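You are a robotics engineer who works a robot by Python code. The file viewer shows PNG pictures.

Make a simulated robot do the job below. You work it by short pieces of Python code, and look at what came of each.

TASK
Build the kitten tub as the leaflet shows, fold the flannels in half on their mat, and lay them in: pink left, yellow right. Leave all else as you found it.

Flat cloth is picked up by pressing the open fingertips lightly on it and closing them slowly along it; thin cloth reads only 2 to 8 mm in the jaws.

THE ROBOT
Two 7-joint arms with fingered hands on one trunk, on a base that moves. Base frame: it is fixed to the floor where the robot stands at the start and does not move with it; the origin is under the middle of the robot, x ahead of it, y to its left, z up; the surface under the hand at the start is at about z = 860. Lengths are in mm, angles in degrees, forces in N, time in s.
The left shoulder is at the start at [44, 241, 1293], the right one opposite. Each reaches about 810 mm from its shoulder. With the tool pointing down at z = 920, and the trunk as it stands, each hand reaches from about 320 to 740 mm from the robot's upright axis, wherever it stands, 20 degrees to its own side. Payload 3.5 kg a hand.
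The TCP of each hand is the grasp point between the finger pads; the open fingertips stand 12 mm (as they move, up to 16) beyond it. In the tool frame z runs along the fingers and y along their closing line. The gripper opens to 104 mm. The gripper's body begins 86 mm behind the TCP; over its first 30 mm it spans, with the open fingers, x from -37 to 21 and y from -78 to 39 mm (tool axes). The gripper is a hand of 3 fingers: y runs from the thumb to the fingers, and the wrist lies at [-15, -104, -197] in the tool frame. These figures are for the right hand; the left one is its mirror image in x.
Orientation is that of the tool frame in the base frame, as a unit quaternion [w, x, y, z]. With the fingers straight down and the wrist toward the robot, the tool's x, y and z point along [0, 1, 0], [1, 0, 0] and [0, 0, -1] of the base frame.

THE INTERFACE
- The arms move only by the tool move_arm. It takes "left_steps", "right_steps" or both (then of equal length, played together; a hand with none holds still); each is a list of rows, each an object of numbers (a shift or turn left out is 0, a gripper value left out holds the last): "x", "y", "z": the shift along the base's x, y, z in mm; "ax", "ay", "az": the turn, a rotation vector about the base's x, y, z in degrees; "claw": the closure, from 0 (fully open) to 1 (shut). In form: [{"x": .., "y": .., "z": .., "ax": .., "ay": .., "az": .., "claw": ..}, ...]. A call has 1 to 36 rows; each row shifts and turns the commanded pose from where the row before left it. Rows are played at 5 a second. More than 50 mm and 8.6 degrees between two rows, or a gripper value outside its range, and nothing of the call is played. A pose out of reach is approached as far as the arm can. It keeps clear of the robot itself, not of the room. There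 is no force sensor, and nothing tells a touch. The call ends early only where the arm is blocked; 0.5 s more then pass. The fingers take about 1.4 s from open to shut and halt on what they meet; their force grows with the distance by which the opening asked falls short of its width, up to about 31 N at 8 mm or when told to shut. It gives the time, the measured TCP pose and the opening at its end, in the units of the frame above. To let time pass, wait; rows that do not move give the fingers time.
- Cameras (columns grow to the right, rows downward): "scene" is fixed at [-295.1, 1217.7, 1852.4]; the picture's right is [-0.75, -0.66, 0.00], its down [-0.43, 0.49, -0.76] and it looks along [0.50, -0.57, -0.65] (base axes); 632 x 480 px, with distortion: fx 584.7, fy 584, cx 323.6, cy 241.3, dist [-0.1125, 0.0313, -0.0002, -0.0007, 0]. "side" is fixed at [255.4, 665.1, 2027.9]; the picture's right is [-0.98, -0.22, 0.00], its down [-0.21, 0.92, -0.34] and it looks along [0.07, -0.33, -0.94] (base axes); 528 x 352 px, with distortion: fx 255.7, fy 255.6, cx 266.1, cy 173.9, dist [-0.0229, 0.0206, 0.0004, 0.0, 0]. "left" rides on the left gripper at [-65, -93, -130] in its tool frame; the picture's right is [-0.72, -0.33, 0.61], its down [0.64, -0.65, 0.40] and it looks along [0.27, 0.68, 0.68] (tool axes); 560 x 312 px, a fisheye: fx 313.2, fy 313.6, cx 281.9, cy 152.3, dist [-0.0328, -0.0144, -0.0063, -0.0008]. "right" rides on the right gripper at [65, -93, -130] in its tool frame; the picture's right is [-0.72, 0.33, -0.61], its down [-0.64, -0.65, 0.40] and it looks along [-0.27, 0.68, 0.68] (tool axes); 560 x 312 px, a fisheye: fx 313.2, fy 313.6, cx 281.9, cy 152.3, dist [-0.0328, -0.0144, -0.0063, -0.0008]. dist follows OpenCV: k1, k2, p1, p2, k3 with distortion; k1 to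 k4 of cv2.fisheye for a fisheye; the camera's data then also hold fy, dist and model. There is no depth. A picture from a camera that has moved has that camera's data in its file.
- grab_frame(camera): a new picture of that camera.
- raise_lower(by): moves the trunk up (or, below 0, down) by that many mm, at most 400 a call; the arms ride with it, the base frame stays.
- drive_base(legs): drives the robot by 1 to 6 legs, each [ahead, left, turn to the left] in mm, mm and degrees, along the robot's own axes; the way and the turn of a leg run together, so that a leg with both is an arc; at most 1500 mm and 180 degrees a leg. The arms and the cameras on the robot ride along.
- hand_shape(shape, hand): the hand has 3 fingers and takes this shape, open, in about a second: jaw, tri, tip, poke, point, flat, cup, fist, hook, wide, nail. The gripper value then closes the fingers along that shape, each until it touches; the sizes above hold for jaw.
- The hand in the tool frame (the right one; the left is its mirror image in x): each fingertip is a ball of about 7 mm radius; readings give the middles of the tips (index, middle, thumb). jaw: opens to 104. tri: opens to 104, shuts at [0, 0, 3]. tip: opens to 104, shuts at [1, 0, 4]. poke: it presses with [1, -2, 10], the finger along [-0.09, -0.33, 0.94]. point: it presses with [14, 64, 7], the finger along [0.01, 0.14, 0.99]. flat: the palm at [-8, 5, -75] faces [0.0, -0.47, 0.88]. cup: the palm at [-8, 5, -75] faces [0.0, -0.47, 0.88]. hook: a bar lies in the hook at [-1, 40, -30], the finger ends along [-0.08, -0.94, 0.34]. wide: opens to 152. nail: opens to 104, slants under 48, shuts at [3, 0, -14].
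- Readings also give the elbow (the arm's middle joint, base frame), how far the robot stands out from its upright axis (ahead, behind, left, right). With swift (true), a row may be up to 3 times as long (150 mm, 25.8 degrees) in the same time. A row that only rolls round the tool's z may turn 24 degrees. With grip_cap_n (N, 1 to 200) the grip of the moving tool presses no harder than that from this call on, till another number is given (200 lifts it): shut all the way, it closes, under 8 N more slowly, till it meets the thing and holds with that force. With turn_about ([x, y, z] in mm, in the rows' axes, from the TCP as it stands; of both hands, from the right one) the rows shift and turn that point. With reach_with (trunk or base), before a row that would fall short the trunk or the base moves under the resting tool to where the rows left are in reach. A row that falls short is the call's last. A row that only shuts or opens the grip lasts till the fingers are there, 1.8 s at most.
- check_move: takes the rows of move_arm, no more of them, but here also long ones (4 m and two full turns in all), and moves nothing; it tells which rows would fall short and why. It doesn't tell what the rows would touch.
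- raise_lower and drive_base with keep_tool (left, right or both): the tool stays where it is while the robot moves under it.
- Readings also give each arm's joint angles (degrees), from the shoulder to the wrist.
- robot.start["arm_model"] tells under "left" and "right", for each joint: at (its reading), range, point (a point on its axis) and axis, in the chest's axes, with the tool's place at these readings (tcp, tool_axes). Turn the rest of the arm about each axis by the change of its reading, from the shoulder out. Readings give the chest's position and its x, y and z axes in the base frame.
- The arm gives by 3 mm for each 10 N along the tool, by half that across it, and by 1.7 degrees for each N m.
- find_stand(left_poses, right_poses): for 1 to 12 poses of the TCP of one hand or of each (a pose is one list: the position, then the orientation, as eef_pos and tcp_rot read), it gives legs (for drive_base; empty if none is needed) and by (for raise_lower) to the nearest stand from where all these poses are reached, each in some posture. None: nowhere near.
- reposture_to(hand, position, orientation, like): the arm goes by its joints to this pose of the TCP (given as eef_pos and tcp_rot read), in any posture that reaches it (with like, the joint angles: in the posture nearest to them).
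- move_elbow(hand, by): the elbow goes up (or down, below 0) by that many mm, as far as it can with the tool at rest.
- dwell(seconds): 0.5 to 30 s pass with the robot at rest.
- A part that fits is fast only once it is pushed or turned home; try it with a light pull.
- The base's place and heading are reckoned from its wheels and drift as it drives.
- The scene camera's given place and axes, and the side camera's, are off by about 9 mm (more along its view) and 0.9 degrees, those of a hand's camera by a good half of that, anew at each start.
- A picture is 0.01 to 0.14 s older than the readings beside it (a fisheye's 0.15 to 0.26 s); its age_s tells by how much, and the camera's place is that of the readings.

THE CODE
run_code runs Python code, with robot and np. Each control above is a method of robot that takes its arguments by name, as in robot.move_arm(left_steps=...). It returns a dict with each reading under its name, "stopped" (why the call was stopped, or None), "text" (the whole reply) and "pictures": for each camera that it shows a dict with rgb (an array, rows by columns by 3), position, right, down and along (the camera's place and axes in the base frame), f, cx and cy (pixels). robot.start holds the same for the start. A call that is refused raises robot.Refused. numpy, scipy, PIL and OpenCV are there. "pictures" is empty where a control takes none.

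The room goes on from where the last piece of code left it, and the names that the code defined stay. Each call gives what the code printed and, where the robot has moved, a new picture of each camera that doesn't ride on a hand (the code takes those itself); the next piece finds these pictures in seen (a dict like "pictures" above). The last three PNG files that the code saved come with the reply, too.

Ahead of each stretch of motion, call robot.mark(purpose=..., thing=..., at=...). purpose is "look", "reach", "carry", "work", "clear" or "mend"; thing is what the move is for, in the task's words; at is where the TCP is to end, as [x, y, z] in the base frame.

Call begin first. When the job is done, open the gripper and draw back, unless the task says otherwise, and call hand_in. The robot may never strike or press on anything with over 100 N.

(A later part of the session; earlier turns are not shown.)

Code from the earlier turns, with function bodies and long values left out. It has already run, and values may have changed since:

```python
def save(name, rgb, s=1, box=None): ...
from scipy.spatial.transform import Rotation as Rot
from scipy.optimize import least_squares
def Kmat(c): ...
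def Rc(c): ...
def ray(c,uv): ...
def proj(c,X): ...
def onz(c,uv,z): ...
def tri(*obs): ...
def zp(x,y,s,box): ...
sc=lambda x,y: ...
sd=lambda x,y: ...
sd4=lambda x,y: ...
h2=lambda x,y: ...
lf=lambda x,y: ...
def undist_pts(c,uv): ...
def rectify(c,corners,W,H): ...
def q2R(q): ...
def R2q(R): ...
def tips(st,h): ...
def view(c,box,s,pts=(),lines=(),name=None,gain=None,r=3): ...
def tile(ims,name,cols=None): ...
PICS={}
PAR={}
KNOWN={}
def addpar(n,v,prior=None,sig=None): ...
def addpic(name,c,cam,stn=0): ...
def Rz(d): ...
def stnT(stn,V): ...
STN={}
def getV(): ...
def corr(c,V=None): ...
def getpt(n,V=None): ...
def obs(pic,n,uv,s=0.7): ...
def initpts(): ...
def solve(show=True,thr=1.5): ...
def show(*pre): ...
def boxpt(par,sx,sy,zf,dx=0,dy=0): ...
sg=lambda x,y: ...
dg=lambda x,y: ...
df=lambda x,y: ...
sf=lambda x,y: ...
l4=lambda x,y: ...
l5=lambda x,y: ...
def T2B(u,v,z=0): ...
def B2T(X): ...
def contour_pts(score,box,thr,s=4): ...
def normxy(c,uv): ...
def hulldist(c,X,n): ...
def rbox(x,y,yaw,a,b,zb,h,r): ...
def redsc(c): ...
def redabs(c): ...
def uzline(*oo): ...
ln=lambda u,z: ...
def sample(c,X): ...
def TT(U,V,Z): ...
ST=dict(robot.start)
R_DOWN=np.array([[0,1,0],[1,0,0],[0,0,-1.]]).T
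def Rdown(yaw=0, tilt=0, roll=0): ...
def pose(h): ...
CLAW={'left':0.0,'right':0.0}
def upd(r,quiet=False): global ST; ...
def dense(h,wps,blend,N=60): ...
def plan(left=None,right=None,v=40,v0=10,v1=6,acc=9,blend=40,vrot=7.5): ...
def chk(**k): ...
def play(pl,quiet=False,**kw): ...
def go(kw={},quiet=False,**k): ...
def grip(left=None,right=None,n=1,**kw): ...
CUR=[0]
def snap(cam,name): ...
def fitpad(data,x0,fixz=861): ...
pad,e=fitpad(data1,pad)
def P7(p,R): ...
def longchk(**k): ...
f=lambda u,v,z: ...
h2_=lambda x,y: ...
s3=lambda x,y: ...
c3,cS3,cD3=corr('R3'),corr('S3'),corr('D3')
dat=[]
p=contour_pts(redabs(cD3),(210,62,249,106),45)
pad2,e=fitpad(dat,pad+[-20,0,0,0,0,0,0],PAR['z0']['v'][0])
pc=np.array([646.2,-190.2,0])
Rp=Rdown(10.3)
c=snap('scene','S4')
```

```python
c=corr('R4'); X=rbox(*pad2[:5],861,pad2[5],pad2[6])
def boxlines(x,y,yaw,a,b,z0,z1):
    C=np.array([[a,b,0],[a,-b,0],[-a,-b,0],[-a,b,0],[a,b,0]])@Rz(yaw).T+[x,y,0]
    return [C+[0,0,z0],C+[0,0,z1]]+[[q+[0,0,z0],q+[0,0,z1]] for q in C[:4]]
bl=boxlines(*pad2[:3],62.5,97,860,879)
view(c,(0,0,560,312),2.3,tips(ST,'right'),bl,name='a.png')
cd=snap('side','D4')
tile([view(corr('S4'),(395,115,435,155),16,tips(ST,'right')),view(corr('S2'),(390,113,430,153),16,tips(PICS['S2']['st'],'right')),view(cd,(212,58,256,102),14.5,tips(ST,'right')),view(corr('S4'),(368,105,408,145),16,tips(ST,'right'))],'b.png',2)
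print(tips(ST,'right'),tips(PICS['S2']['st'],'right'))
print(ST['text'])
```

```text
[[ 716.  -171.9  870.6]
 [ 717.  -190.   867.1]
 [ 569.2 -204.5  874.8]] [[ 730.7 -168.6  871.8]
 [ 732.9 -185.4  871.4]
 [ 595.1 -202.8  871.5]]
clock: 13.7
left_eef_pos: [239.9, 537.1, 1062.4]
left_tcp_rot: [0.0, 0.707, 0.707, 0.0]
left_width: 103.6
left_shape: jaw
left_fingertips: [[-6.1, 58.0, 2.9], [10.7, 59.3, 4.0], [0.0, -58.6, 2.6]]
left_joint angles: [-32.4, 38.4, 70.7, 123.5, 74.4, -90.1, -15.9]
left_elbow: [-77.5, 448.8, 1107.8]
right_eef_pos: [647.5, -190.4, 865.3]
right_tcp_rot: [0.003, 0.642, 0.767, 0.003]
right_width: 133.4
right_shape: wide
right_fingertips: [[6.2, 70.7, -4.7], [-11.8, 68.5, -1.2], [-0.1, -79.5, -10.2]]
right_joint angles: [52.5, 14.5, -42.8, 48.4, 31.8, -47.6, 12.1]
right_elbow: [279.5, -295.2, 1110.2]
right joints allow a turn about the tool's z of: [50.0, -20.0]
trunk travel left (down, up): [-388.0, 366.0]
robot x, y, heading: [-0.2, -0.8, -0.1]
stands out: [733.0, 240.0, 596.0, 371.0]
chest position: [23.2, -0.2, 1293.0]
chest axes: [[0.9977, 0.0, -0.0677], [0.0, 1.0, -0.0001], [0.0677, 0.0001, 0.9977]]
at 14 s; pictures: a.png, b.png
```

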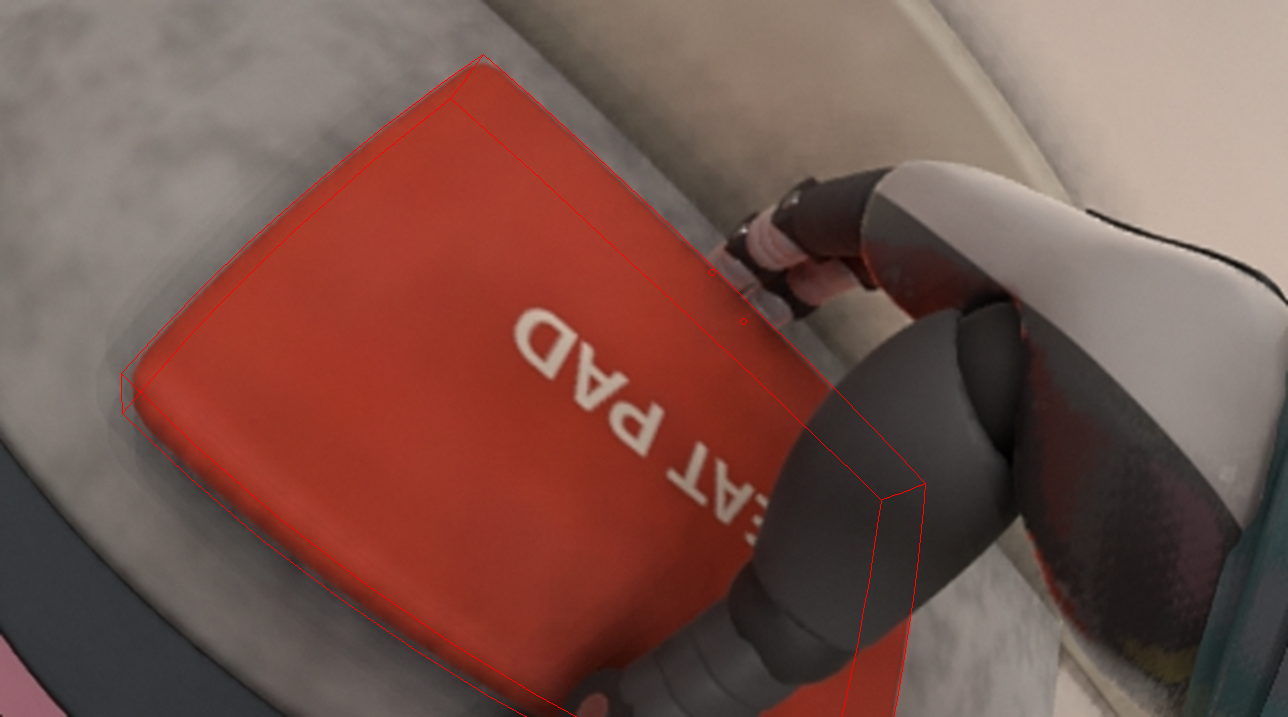

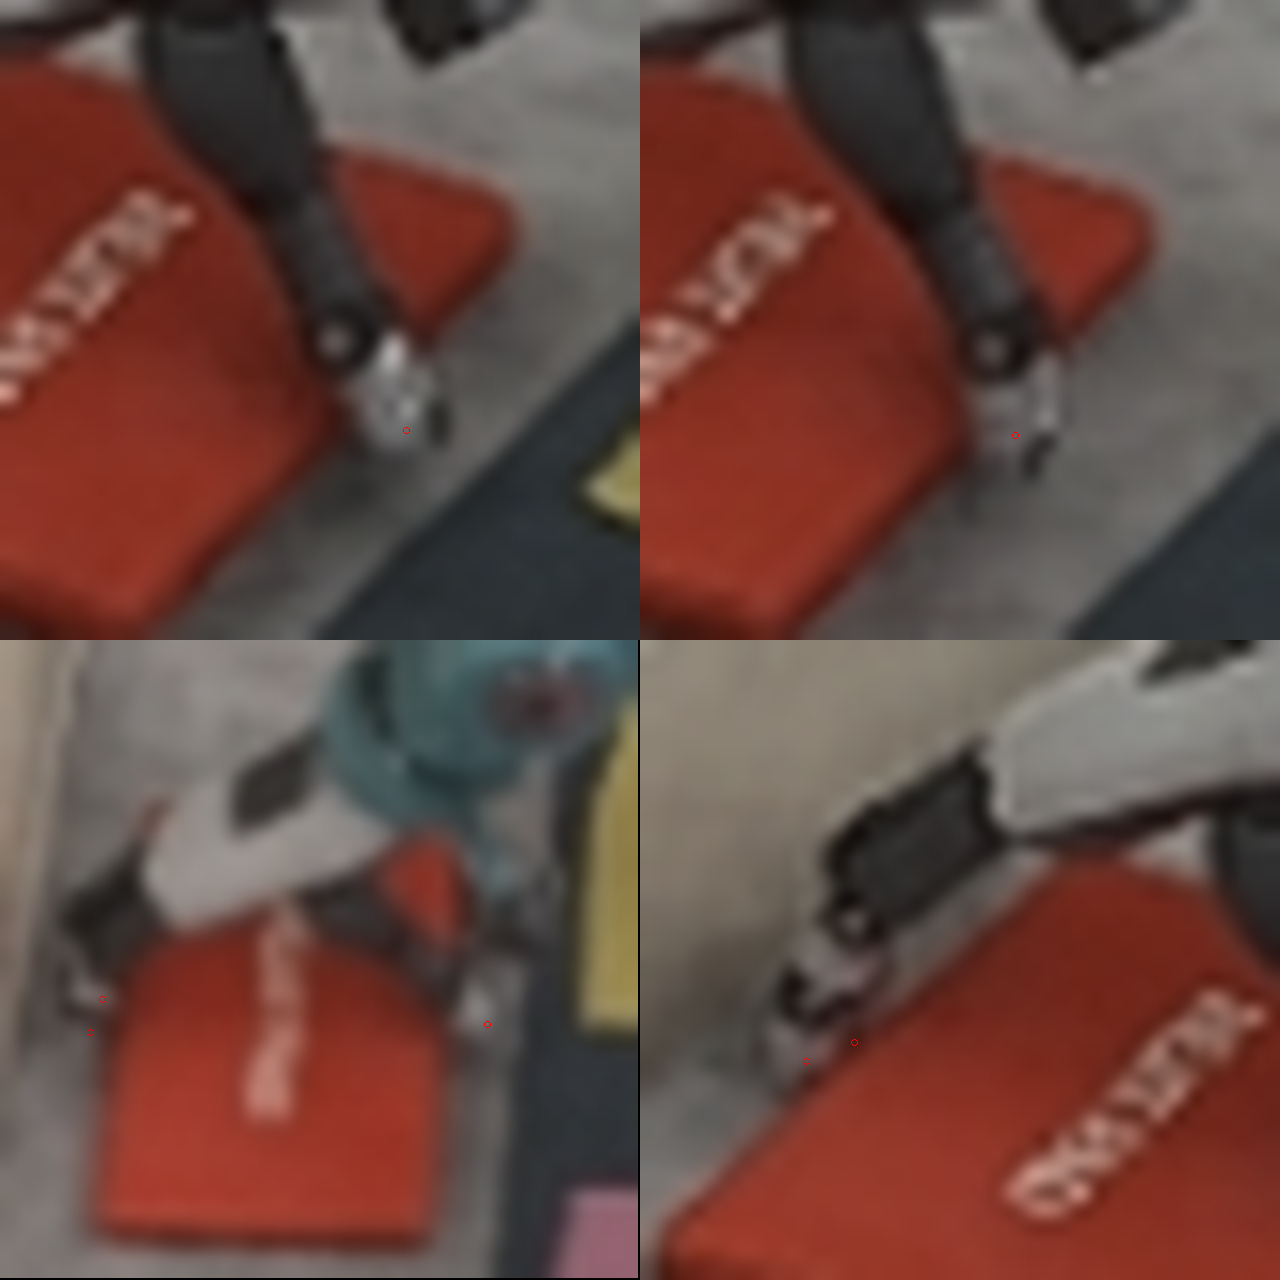

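```python
def rows(h,d,n,claw=None,rot=(0,0,0)):
    c=CLAW[h] if claw is None else claw
    return [dict(x=d[0]/n,y=d[1]/n,z=d[2]/n,ax=rot[0]/n,ay=rot[1]/n,az=rot[2]/n,claw=c) for i in range(n)]
play(dict(right_steps=rows('right',(0,0,5),3)+rows('right',(0,0,0),2)))
print(ST['right_fingertips'],tips(ST,'right'))
c=snap('right','R5'); view(c,(0,0,560,312),2.3,tips(ST,'right'),bl,name='a.png')
c=snap('scene','S5'); view(c,(365,100,440,165),12,tips(ST,'right'),name='b.png')
```

```text
left [ 240.1  537.  1062.5] yaw 0.0 z [0.0, 0.0, -1.0] w 103.6 q [-32.4, 38.5, 70.7, 123.5, 74.4, -90.1, -15.9]
right [ 648.  -190.8  867.9] yaw 10.3 z [0.004, -0.001, -1.0] w 122.2 q [52.3, 14.8, -42.7, 49.5, 31.9, -48.3, 12.2]
t 15.4 base [-0.2, -0.8, -0.1] chest [23.4, -0.3, 1293.0]
[[6.1, 65.2, -2.4], [-12.1, 65.0, 0.4], [1.0, -71.0, -3.3]] [[ 711.  -173.1  870.6]
 [ 714.1 -191.1  867.8]
 [ 578.  -202.5  870.9]]
at 15 s; pictures: scene, side, a.png, b.png
```

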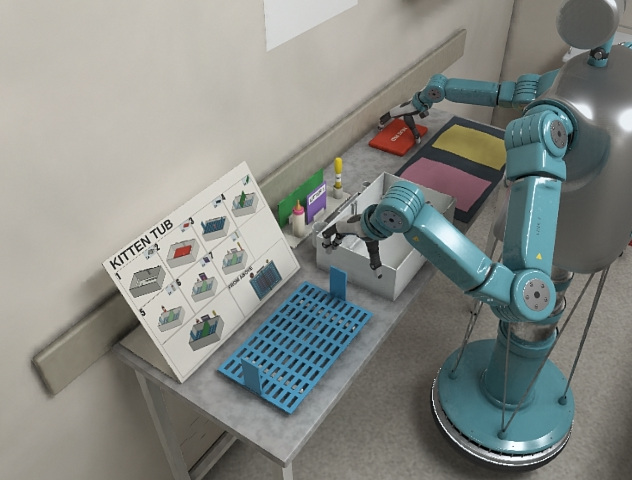

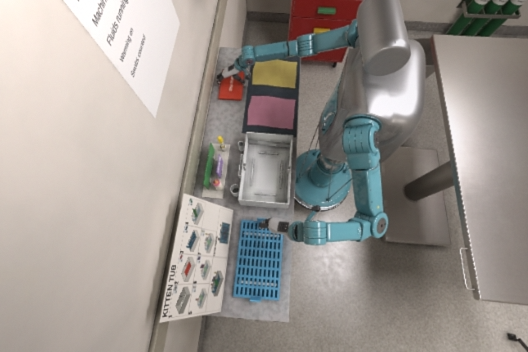

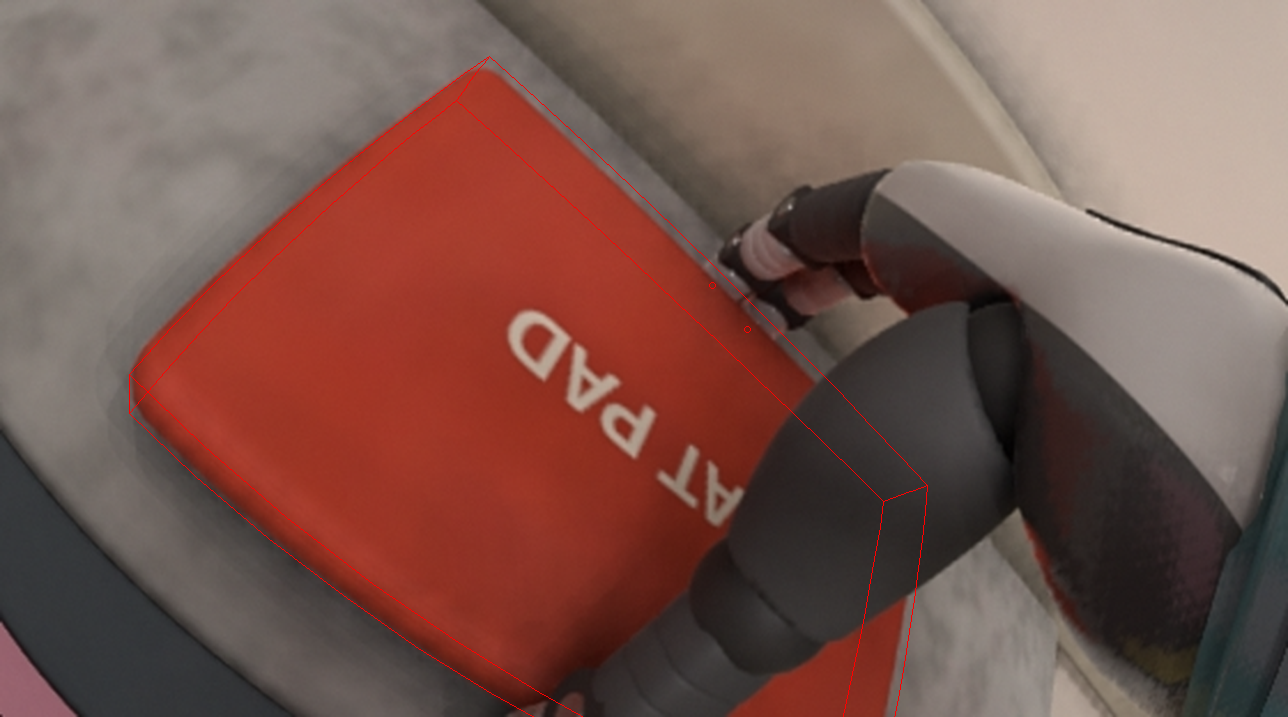

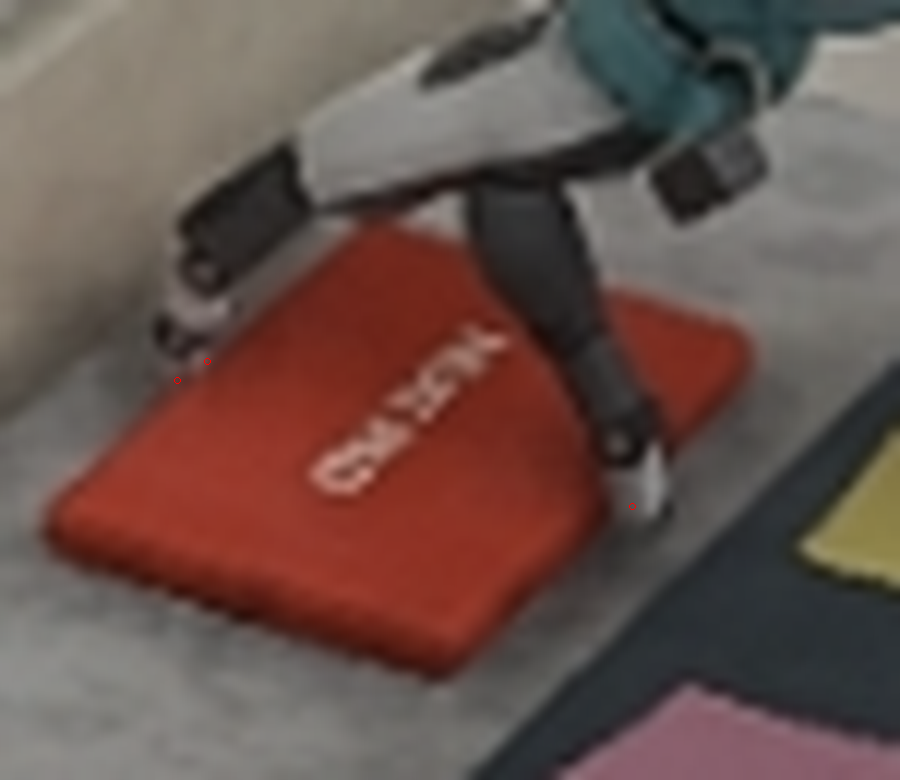

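```python
robot.mark(purpose='carry',thing='heat pad',at=[345,267,873])
play(dict(right_steps=rows('right',(0,0,6),2)+rows('right',(0,0,12),3)))
print(ST['right_fingertips'],tips(ST,'right'))
c=snap('right','R6'); view(c,(0,0,560,312),2.3,tips(ST,'right'),bl,name='a.png')
c=snap('scene','S6'); view(c,(365,100,440,165),12,tips(ST,'right'),name='b.png')
```

```text
left [ 240.5  536.9 1062.5] yaw 0.0 z [0.0, 0.0, -1.0] w 103.6 q [-32.4, 38.5, 70.7, 123.5, 74.4, -90.1, -15.9]
right [ 647.5 -190.4  886.4] yaw 10.2 z [-0.001, -0.004, -1.0] w 120.9 q [52.8, 16.0, -42.4, 53.4, 31.6, -52.3, 13.5]
t 16.7 base [-0.2, -0.8, -0.1] chest [23.9, -0.4, 1293.0]
[[6.2, 65.2, -1.9], [-10.4, 63.5, 1.8], [0.4, -71.6, -4.1]] [[ 710.6 -172.7  888.2]
 [ 711.8 -189.4  884.5]
 [ 577.  -202.7  890.6]]
at 17 s; pictures: scene, side, a.png, b.png
```

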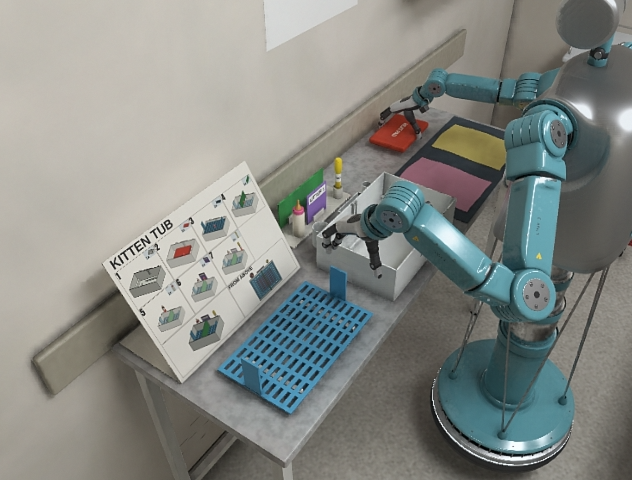

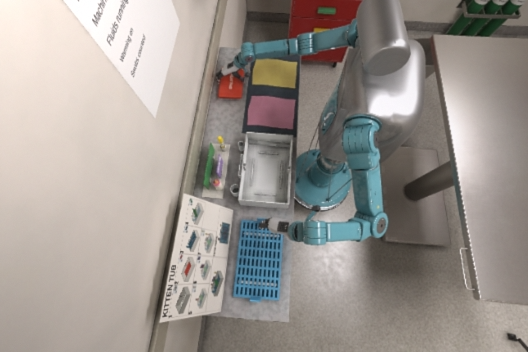

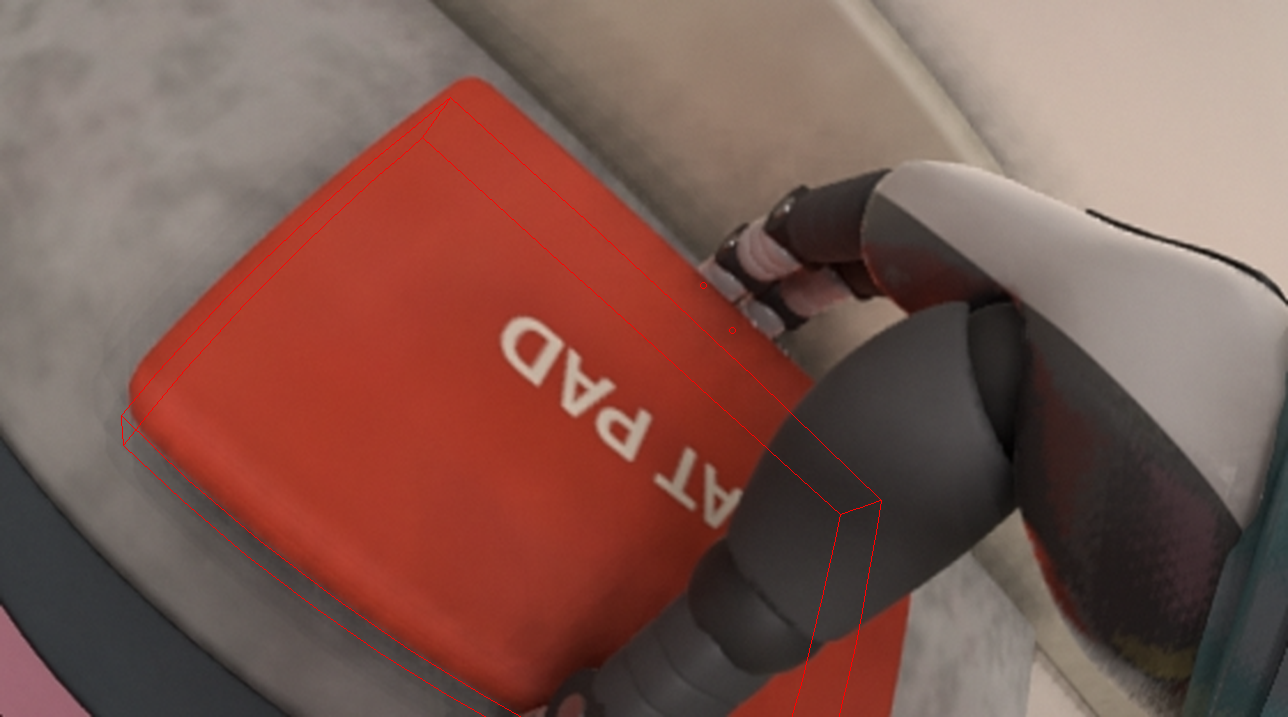

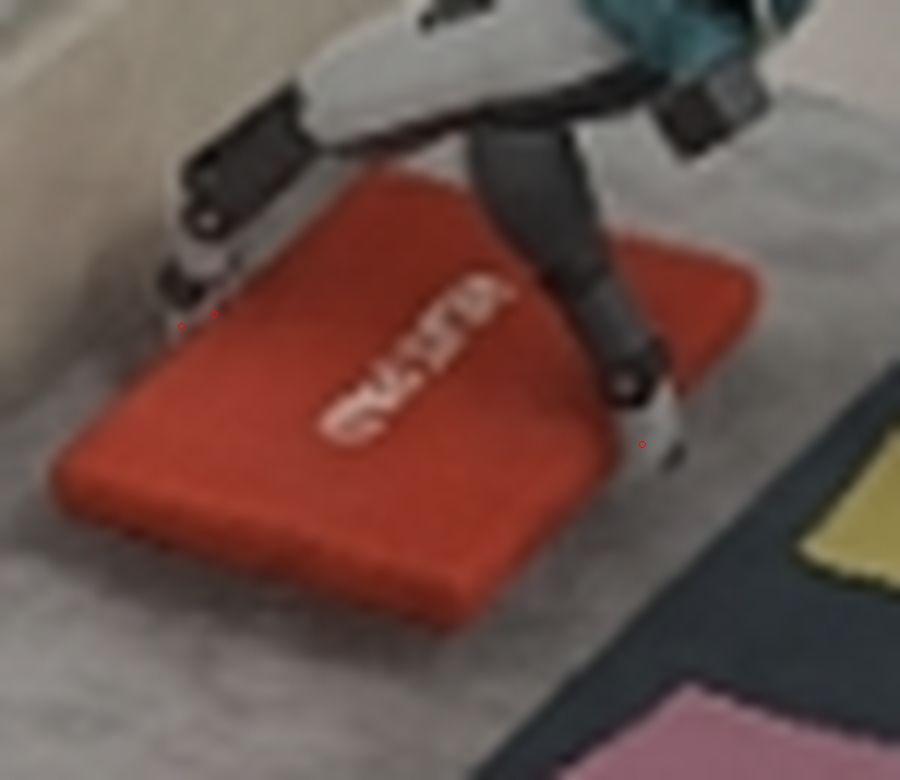

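```python
def padinhand(name,x0=None):
    c=corr(name); st=PICS[name]['st']; p=np.array(st['right_eef_pos']); R=q2R(st['right_tcp_rot'])
    pts=contour_pts(redabs(c),(30,10,420,312),45)
    m=((pts[:,0]<300)&(pts[:,1]<300)&(pts[:,0]+pts[:,1]*0.9<500))|((pts[:,0]>385)&(pts[:,1]>265)&(pts[:,1]<305))
    n=normxy(c,pts[m][::6]); B=rbox(0,0,0,63.3,98,-9.7,19.4,9.3)
    def f(x):
        X=(B@Rot.from_rotvec(np.radians(x[3:])).as_matrix().T+x[:3])@R_DOWN@R.T+p
        return hulldist(c,X,n)
    s=least_squares(f,np.zeros(6),loss='soft_l1',f_scale=0.5); return s.x,round(np.std(s.fun),2)
for n in('R2','R4','R5','R6'): print(n,padinhand(n))
go(right=[([620,-191,910],Rdown(9)),([520,-193,935],Rdown(5))],v=25,v0=5,v1=6,acc=4)
print(ST['right_fingertips'])
c=snap('right','R7'); view(c,(0,0,560,312),2.3,tips(ST,'right'),name='a.png'); print(padinhand('R7'))
```

```text
R2 (array([-0.2,  0. ,  4.9,  0.2,  0.4, -0.4]), np.float64(0.31))
R4 (array([-1.8, -0.4,  7.9,  0.5,  0.2,  0.4]), np.float64(0.37))
R5 (array([-3.2,  2. ,  3.1,  0.3, -0.1, -0.6]), np.float64(0.3))
R6 (array([-2.5,  0.1,  3.1, -1.1,  0.1, -0.3]), np.float64(0.28))
left [ 240.4  536.9 1062.4] yaw 0.0 z [0.0, 0.0, -1.0] w 103.6 q [-32.4, 38.4, 70.7, 123.5, 74.4, -90.1, -15.9]
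right [ 519.6 -193.2  934.1] yaw 4.8 z [0.001, 0.004, -1.0] w 120.2 q [35.5, 32.9, -40.5, 103.0, 23.5, -74.9, 37.8]
t 19.1 base [-0.2, -0.8, -0.1] chest [23.8, -0.4, 1293.1]
[[6.2, 65.2, -1.9], [-10.3, 63.8, 3.8], [0.7, -72.5, -5.2]]
(array([  5.8,  52.2, -29.8,  -9.5,   3.9,  45.5]), np.float64(22.4))
at 19 s; pictures: scene, side, a.png
```

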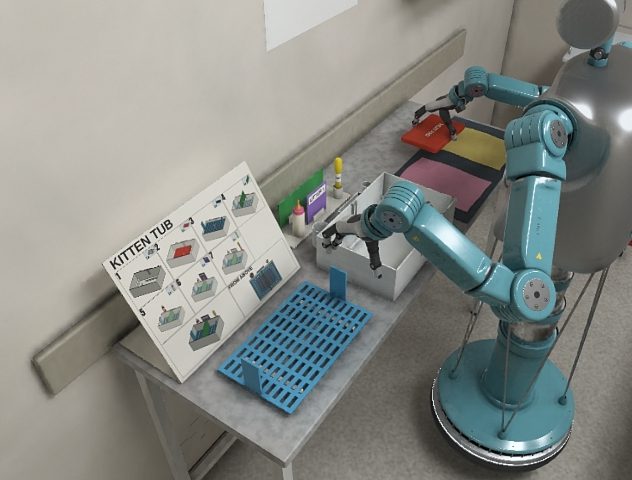

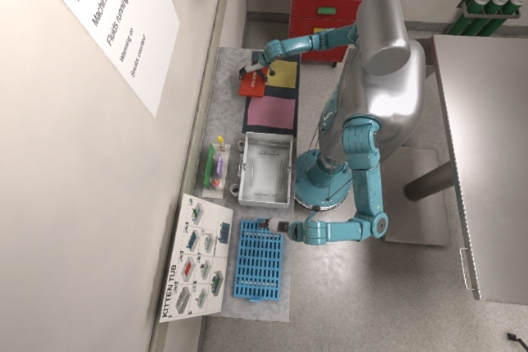

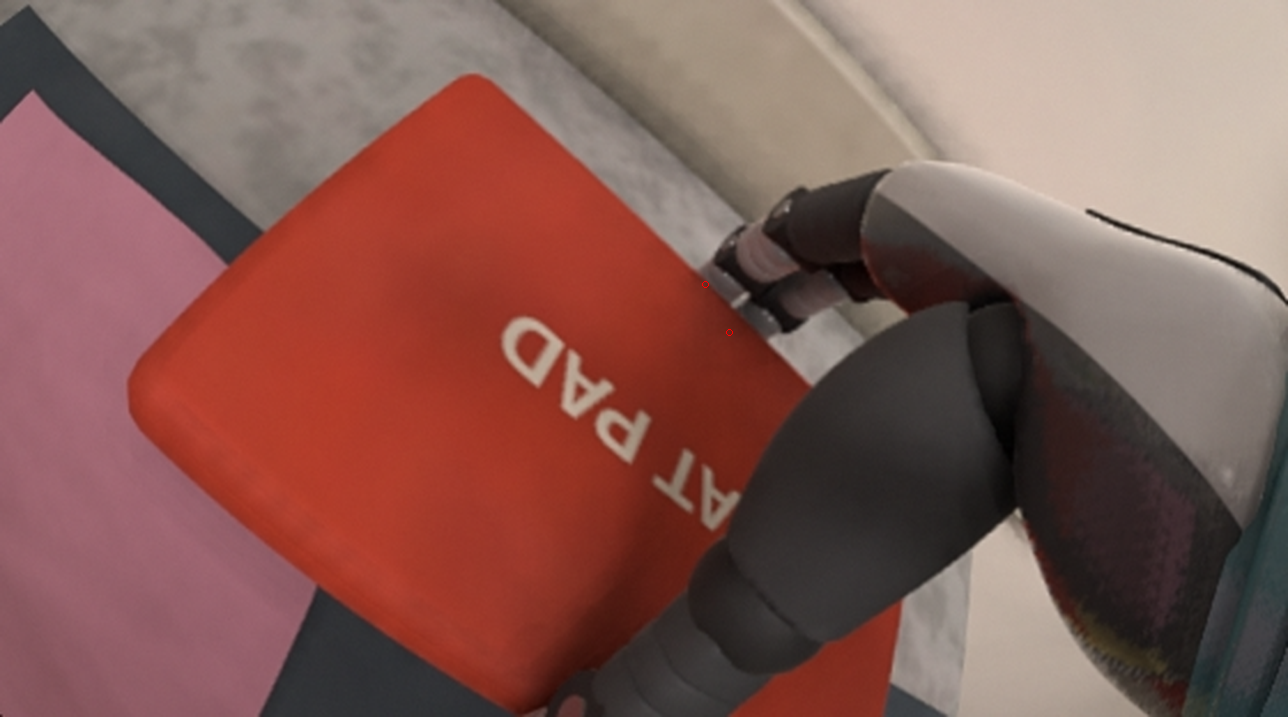

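```python
def redabs(c):
    f=c['rgb'].astype(float); return np.minimum(f[...,0]-f[...,1],45+(f[...,0]-1.9*f[...,2]))
for n in('R5','R6','R7'): print(n,padinhand(n))
```

```text
R5 (array([-3.2,  1.8,  3.1,  0.1,  0. , -0.6]), np.float64(0.32))
R6 (array([-2.5, -0.1,  2.9, -1.2,  0.1, -0.3]), np.float64(0.27))
R7 (array([-3. , -0.1,  1.9,  0.1,  0.5, -0.3]), np.float64(0.29))
at 19 s; pictures: none, as the robot has not moved
```

```python
go(right=[([470,-194,985],Rdown(3)),([388,-195,1003],Rdown(0))],v=28,v0=6,v1=6,acc=4)
def arc_leg(target_xy,heading):
    x,y,h=ST['robot x, y, heading']; d=Rz(-h)[:2,:2]@(np.array(target_xy)-[x,y]); th=np.radians(heading-h)
    if abs(th)<1e-4: return [float(d[0]),float(d[1]),0.0]
    Vm=np.array([[np.sin(th),-(1-np.cos(th))],[1-np.cos(th),np.sin(th)]])/th
    a=np.linalg.solve(Vm,d); return [float(a[0]),float(a[1]),float(heading-h)]
tgt=T2B(-385,195)[:2]; leg=arc_leg(tgt,8.2); print(tgt,leg)
if ST['right_width']>110:
    upd(robot.drive_base(legs=[leg]))
    CUR[0]=1; STN[1]=np.r_[ST['robot x, y, heading'][:2],0]; addpar('stn1',[0,0,0],sig=[12,12,1.5])
    print(ST['right_fingertips'])
    cr=snap('right','R8'); cl=snap('left','L8'); cs=snap('scene','S8'); cd=snap('side','D8'); print(padinhand('R8'))
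```

```text
left [ 240.3  536.9 1062.4] yaw 0.0 z [0.0, 0.0, -1.0] w 103.6 q [-32.4, 38.4, 70.6, 123.5, 74.3, -90.0, -15.9]
right [ 387.7 -196.3 1003.9] yaw 0.2 z [-0.001, -0.001, -1.0] w 116.3 q [26.1, 42.3, -36.7, 139.0, 22.1, -98.6, 53.7]
t 21.5 base [-0.2, -0.8, -0.1] chest [23.5, -0.5, 1293.5]
[-63.8 405.3] [-34.746717818577416, 409.9422422034494, 8.299999999999999]
left [  89.2  976.2 1062.2] yaw 8.9 z [-0.001, -0.002, -1.0] w 103.6 q [-32.4, 38.4, 70.6, 123.5, 74.3, -90.0, -15.9]
right [ 351.6  274.8 1004.8] yaw 9.2 z [-0.002, 0.001, -1.0] w 116.3 q [26.1, 42.3, -36.7, 139.0, 22.2, -98.6, 53.7]
t 24.4 base [-63.9, 406.0, 9.0] chest [-37.7, 411.6, 1294.3]
[[6.1, 63.5, -2.1], [-11.1, 63.0, 3.6], [1.1, -73.4, -5.1]]
(array([-4. , -0.1,  0.7,  0.3,  1.8, -0.3]), np.float64(0.4))
at 24 s; pictures: scene, side
```

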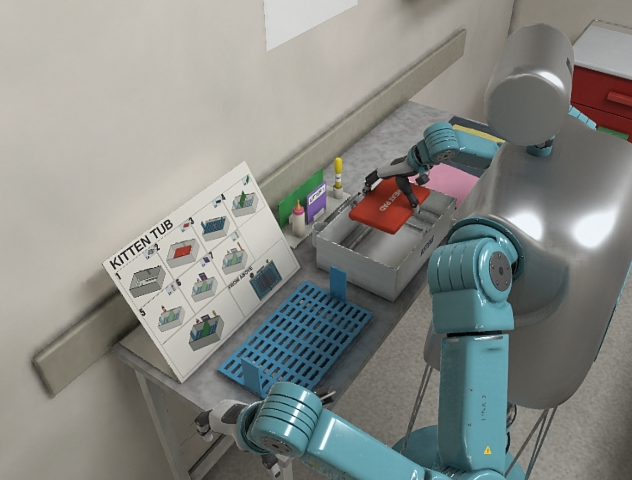

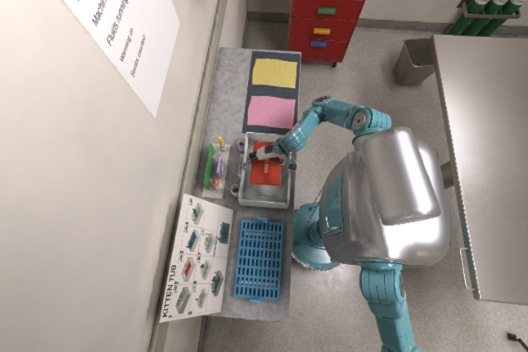

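```python
def tublines():
    t=PAR['tub']['v']; return boxlines(*t[:5],PAR['z0']['v'][0],t[5])
view(cr,(0,0,560,312),2.3,tips(ST,'right'),tublines(),name='a.png')
view(cl,(0,0,560,312),2.3,tips(ST,'left'),tublines(),name='b.png')
view(cs,(270,130,470,310),6,tips(ST,'right'),name='c.png')
```

```text
at 24 s; pictures: a.png, b.png, c.png
```

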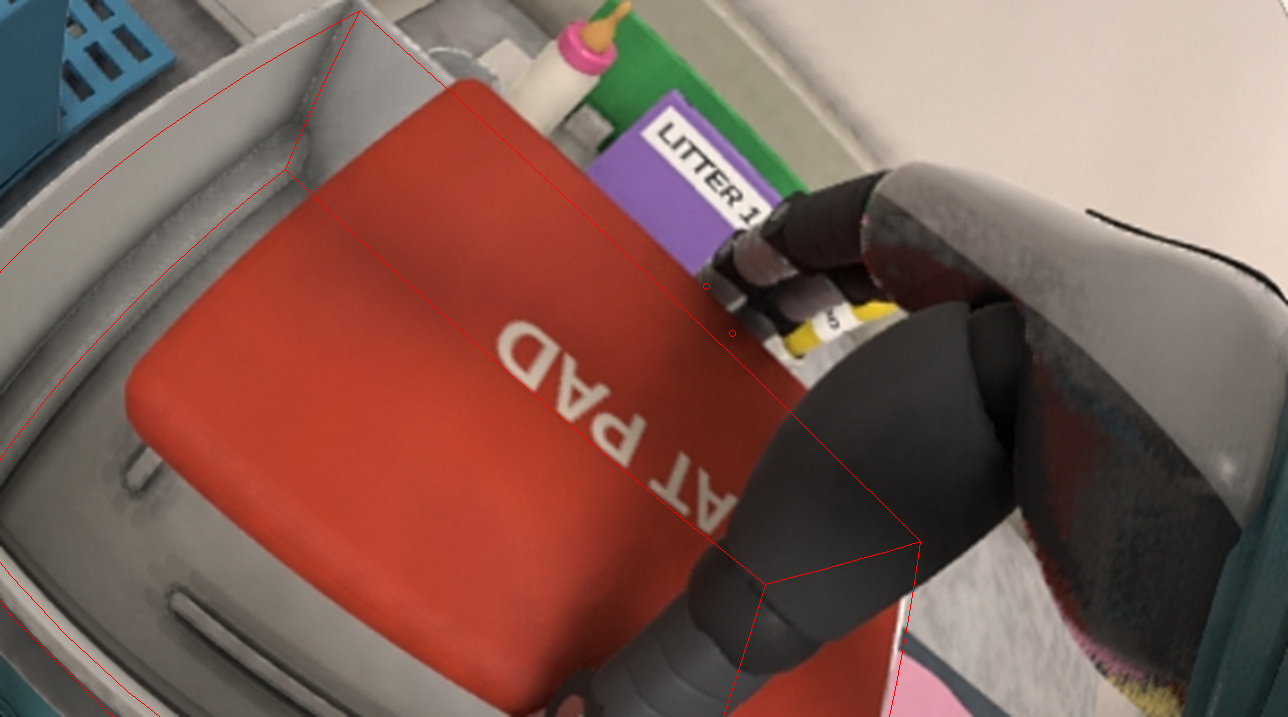

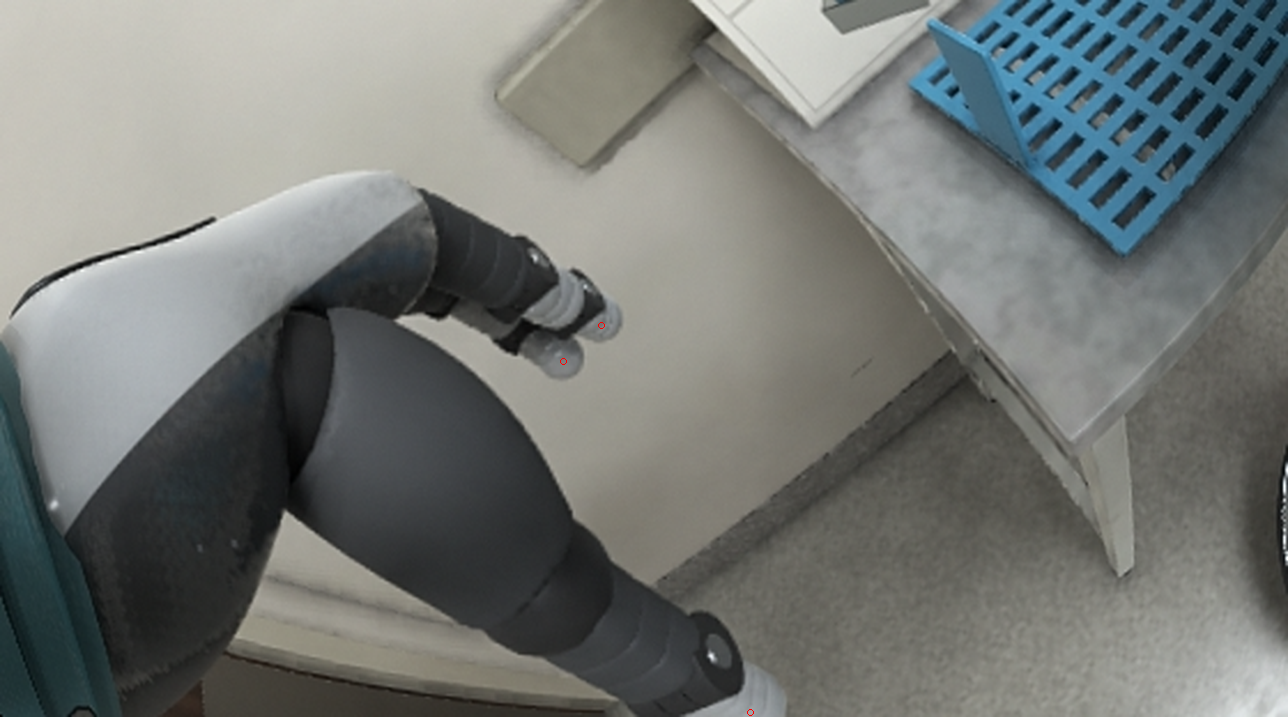

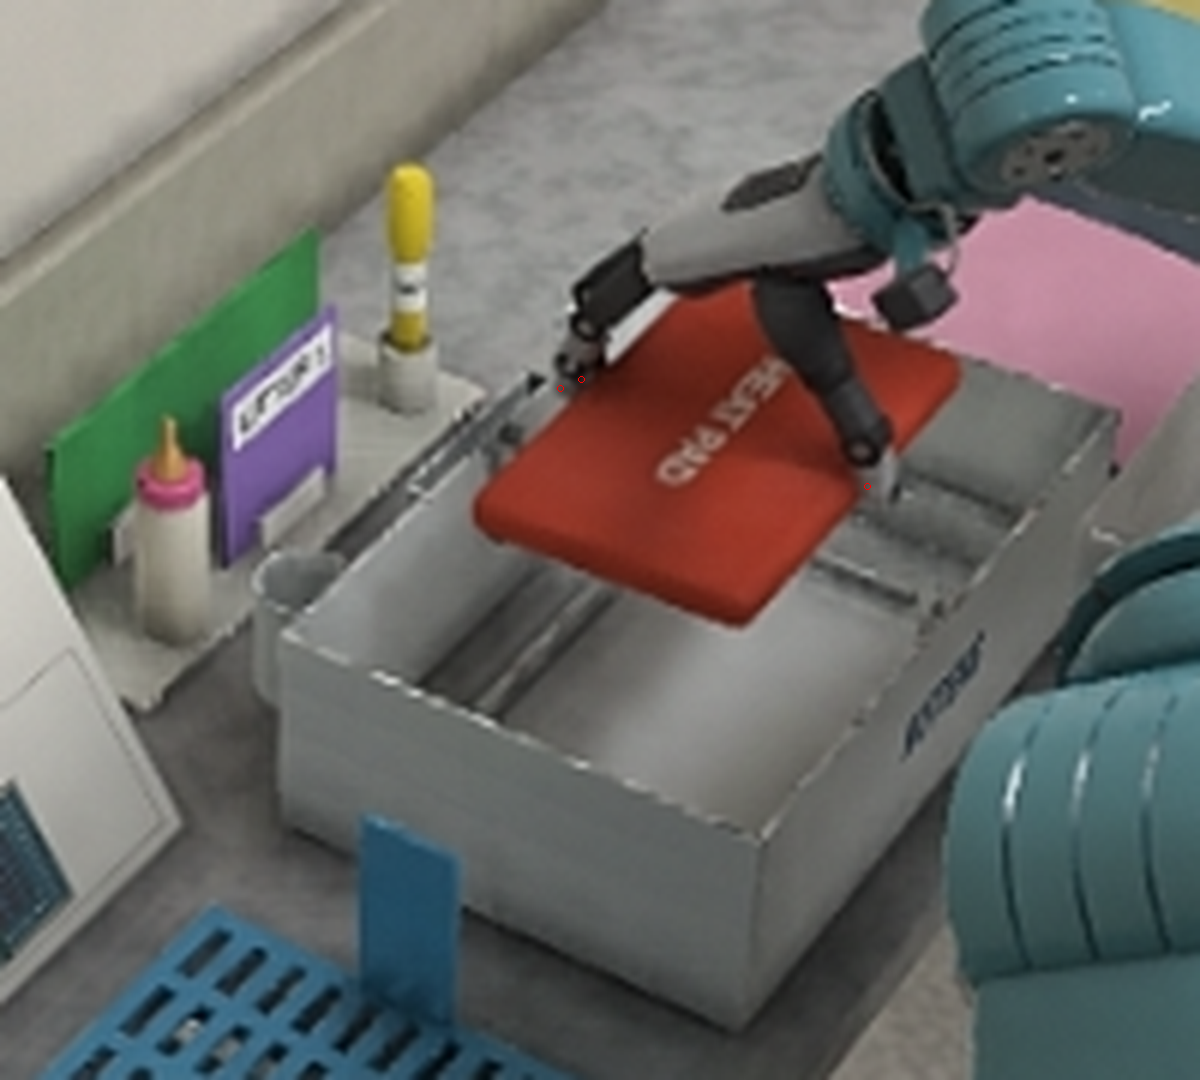

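```python
view(cr,(0,0,280,150),4.5,name='a.png')
view(cl,(330,0,560,210),5,name='b.png')
view(cr,(0,150,200,312),5,name='c.png',gain=(20,170))
```

```text
at 24 s; pictures: a.png, b.png, c.png
```

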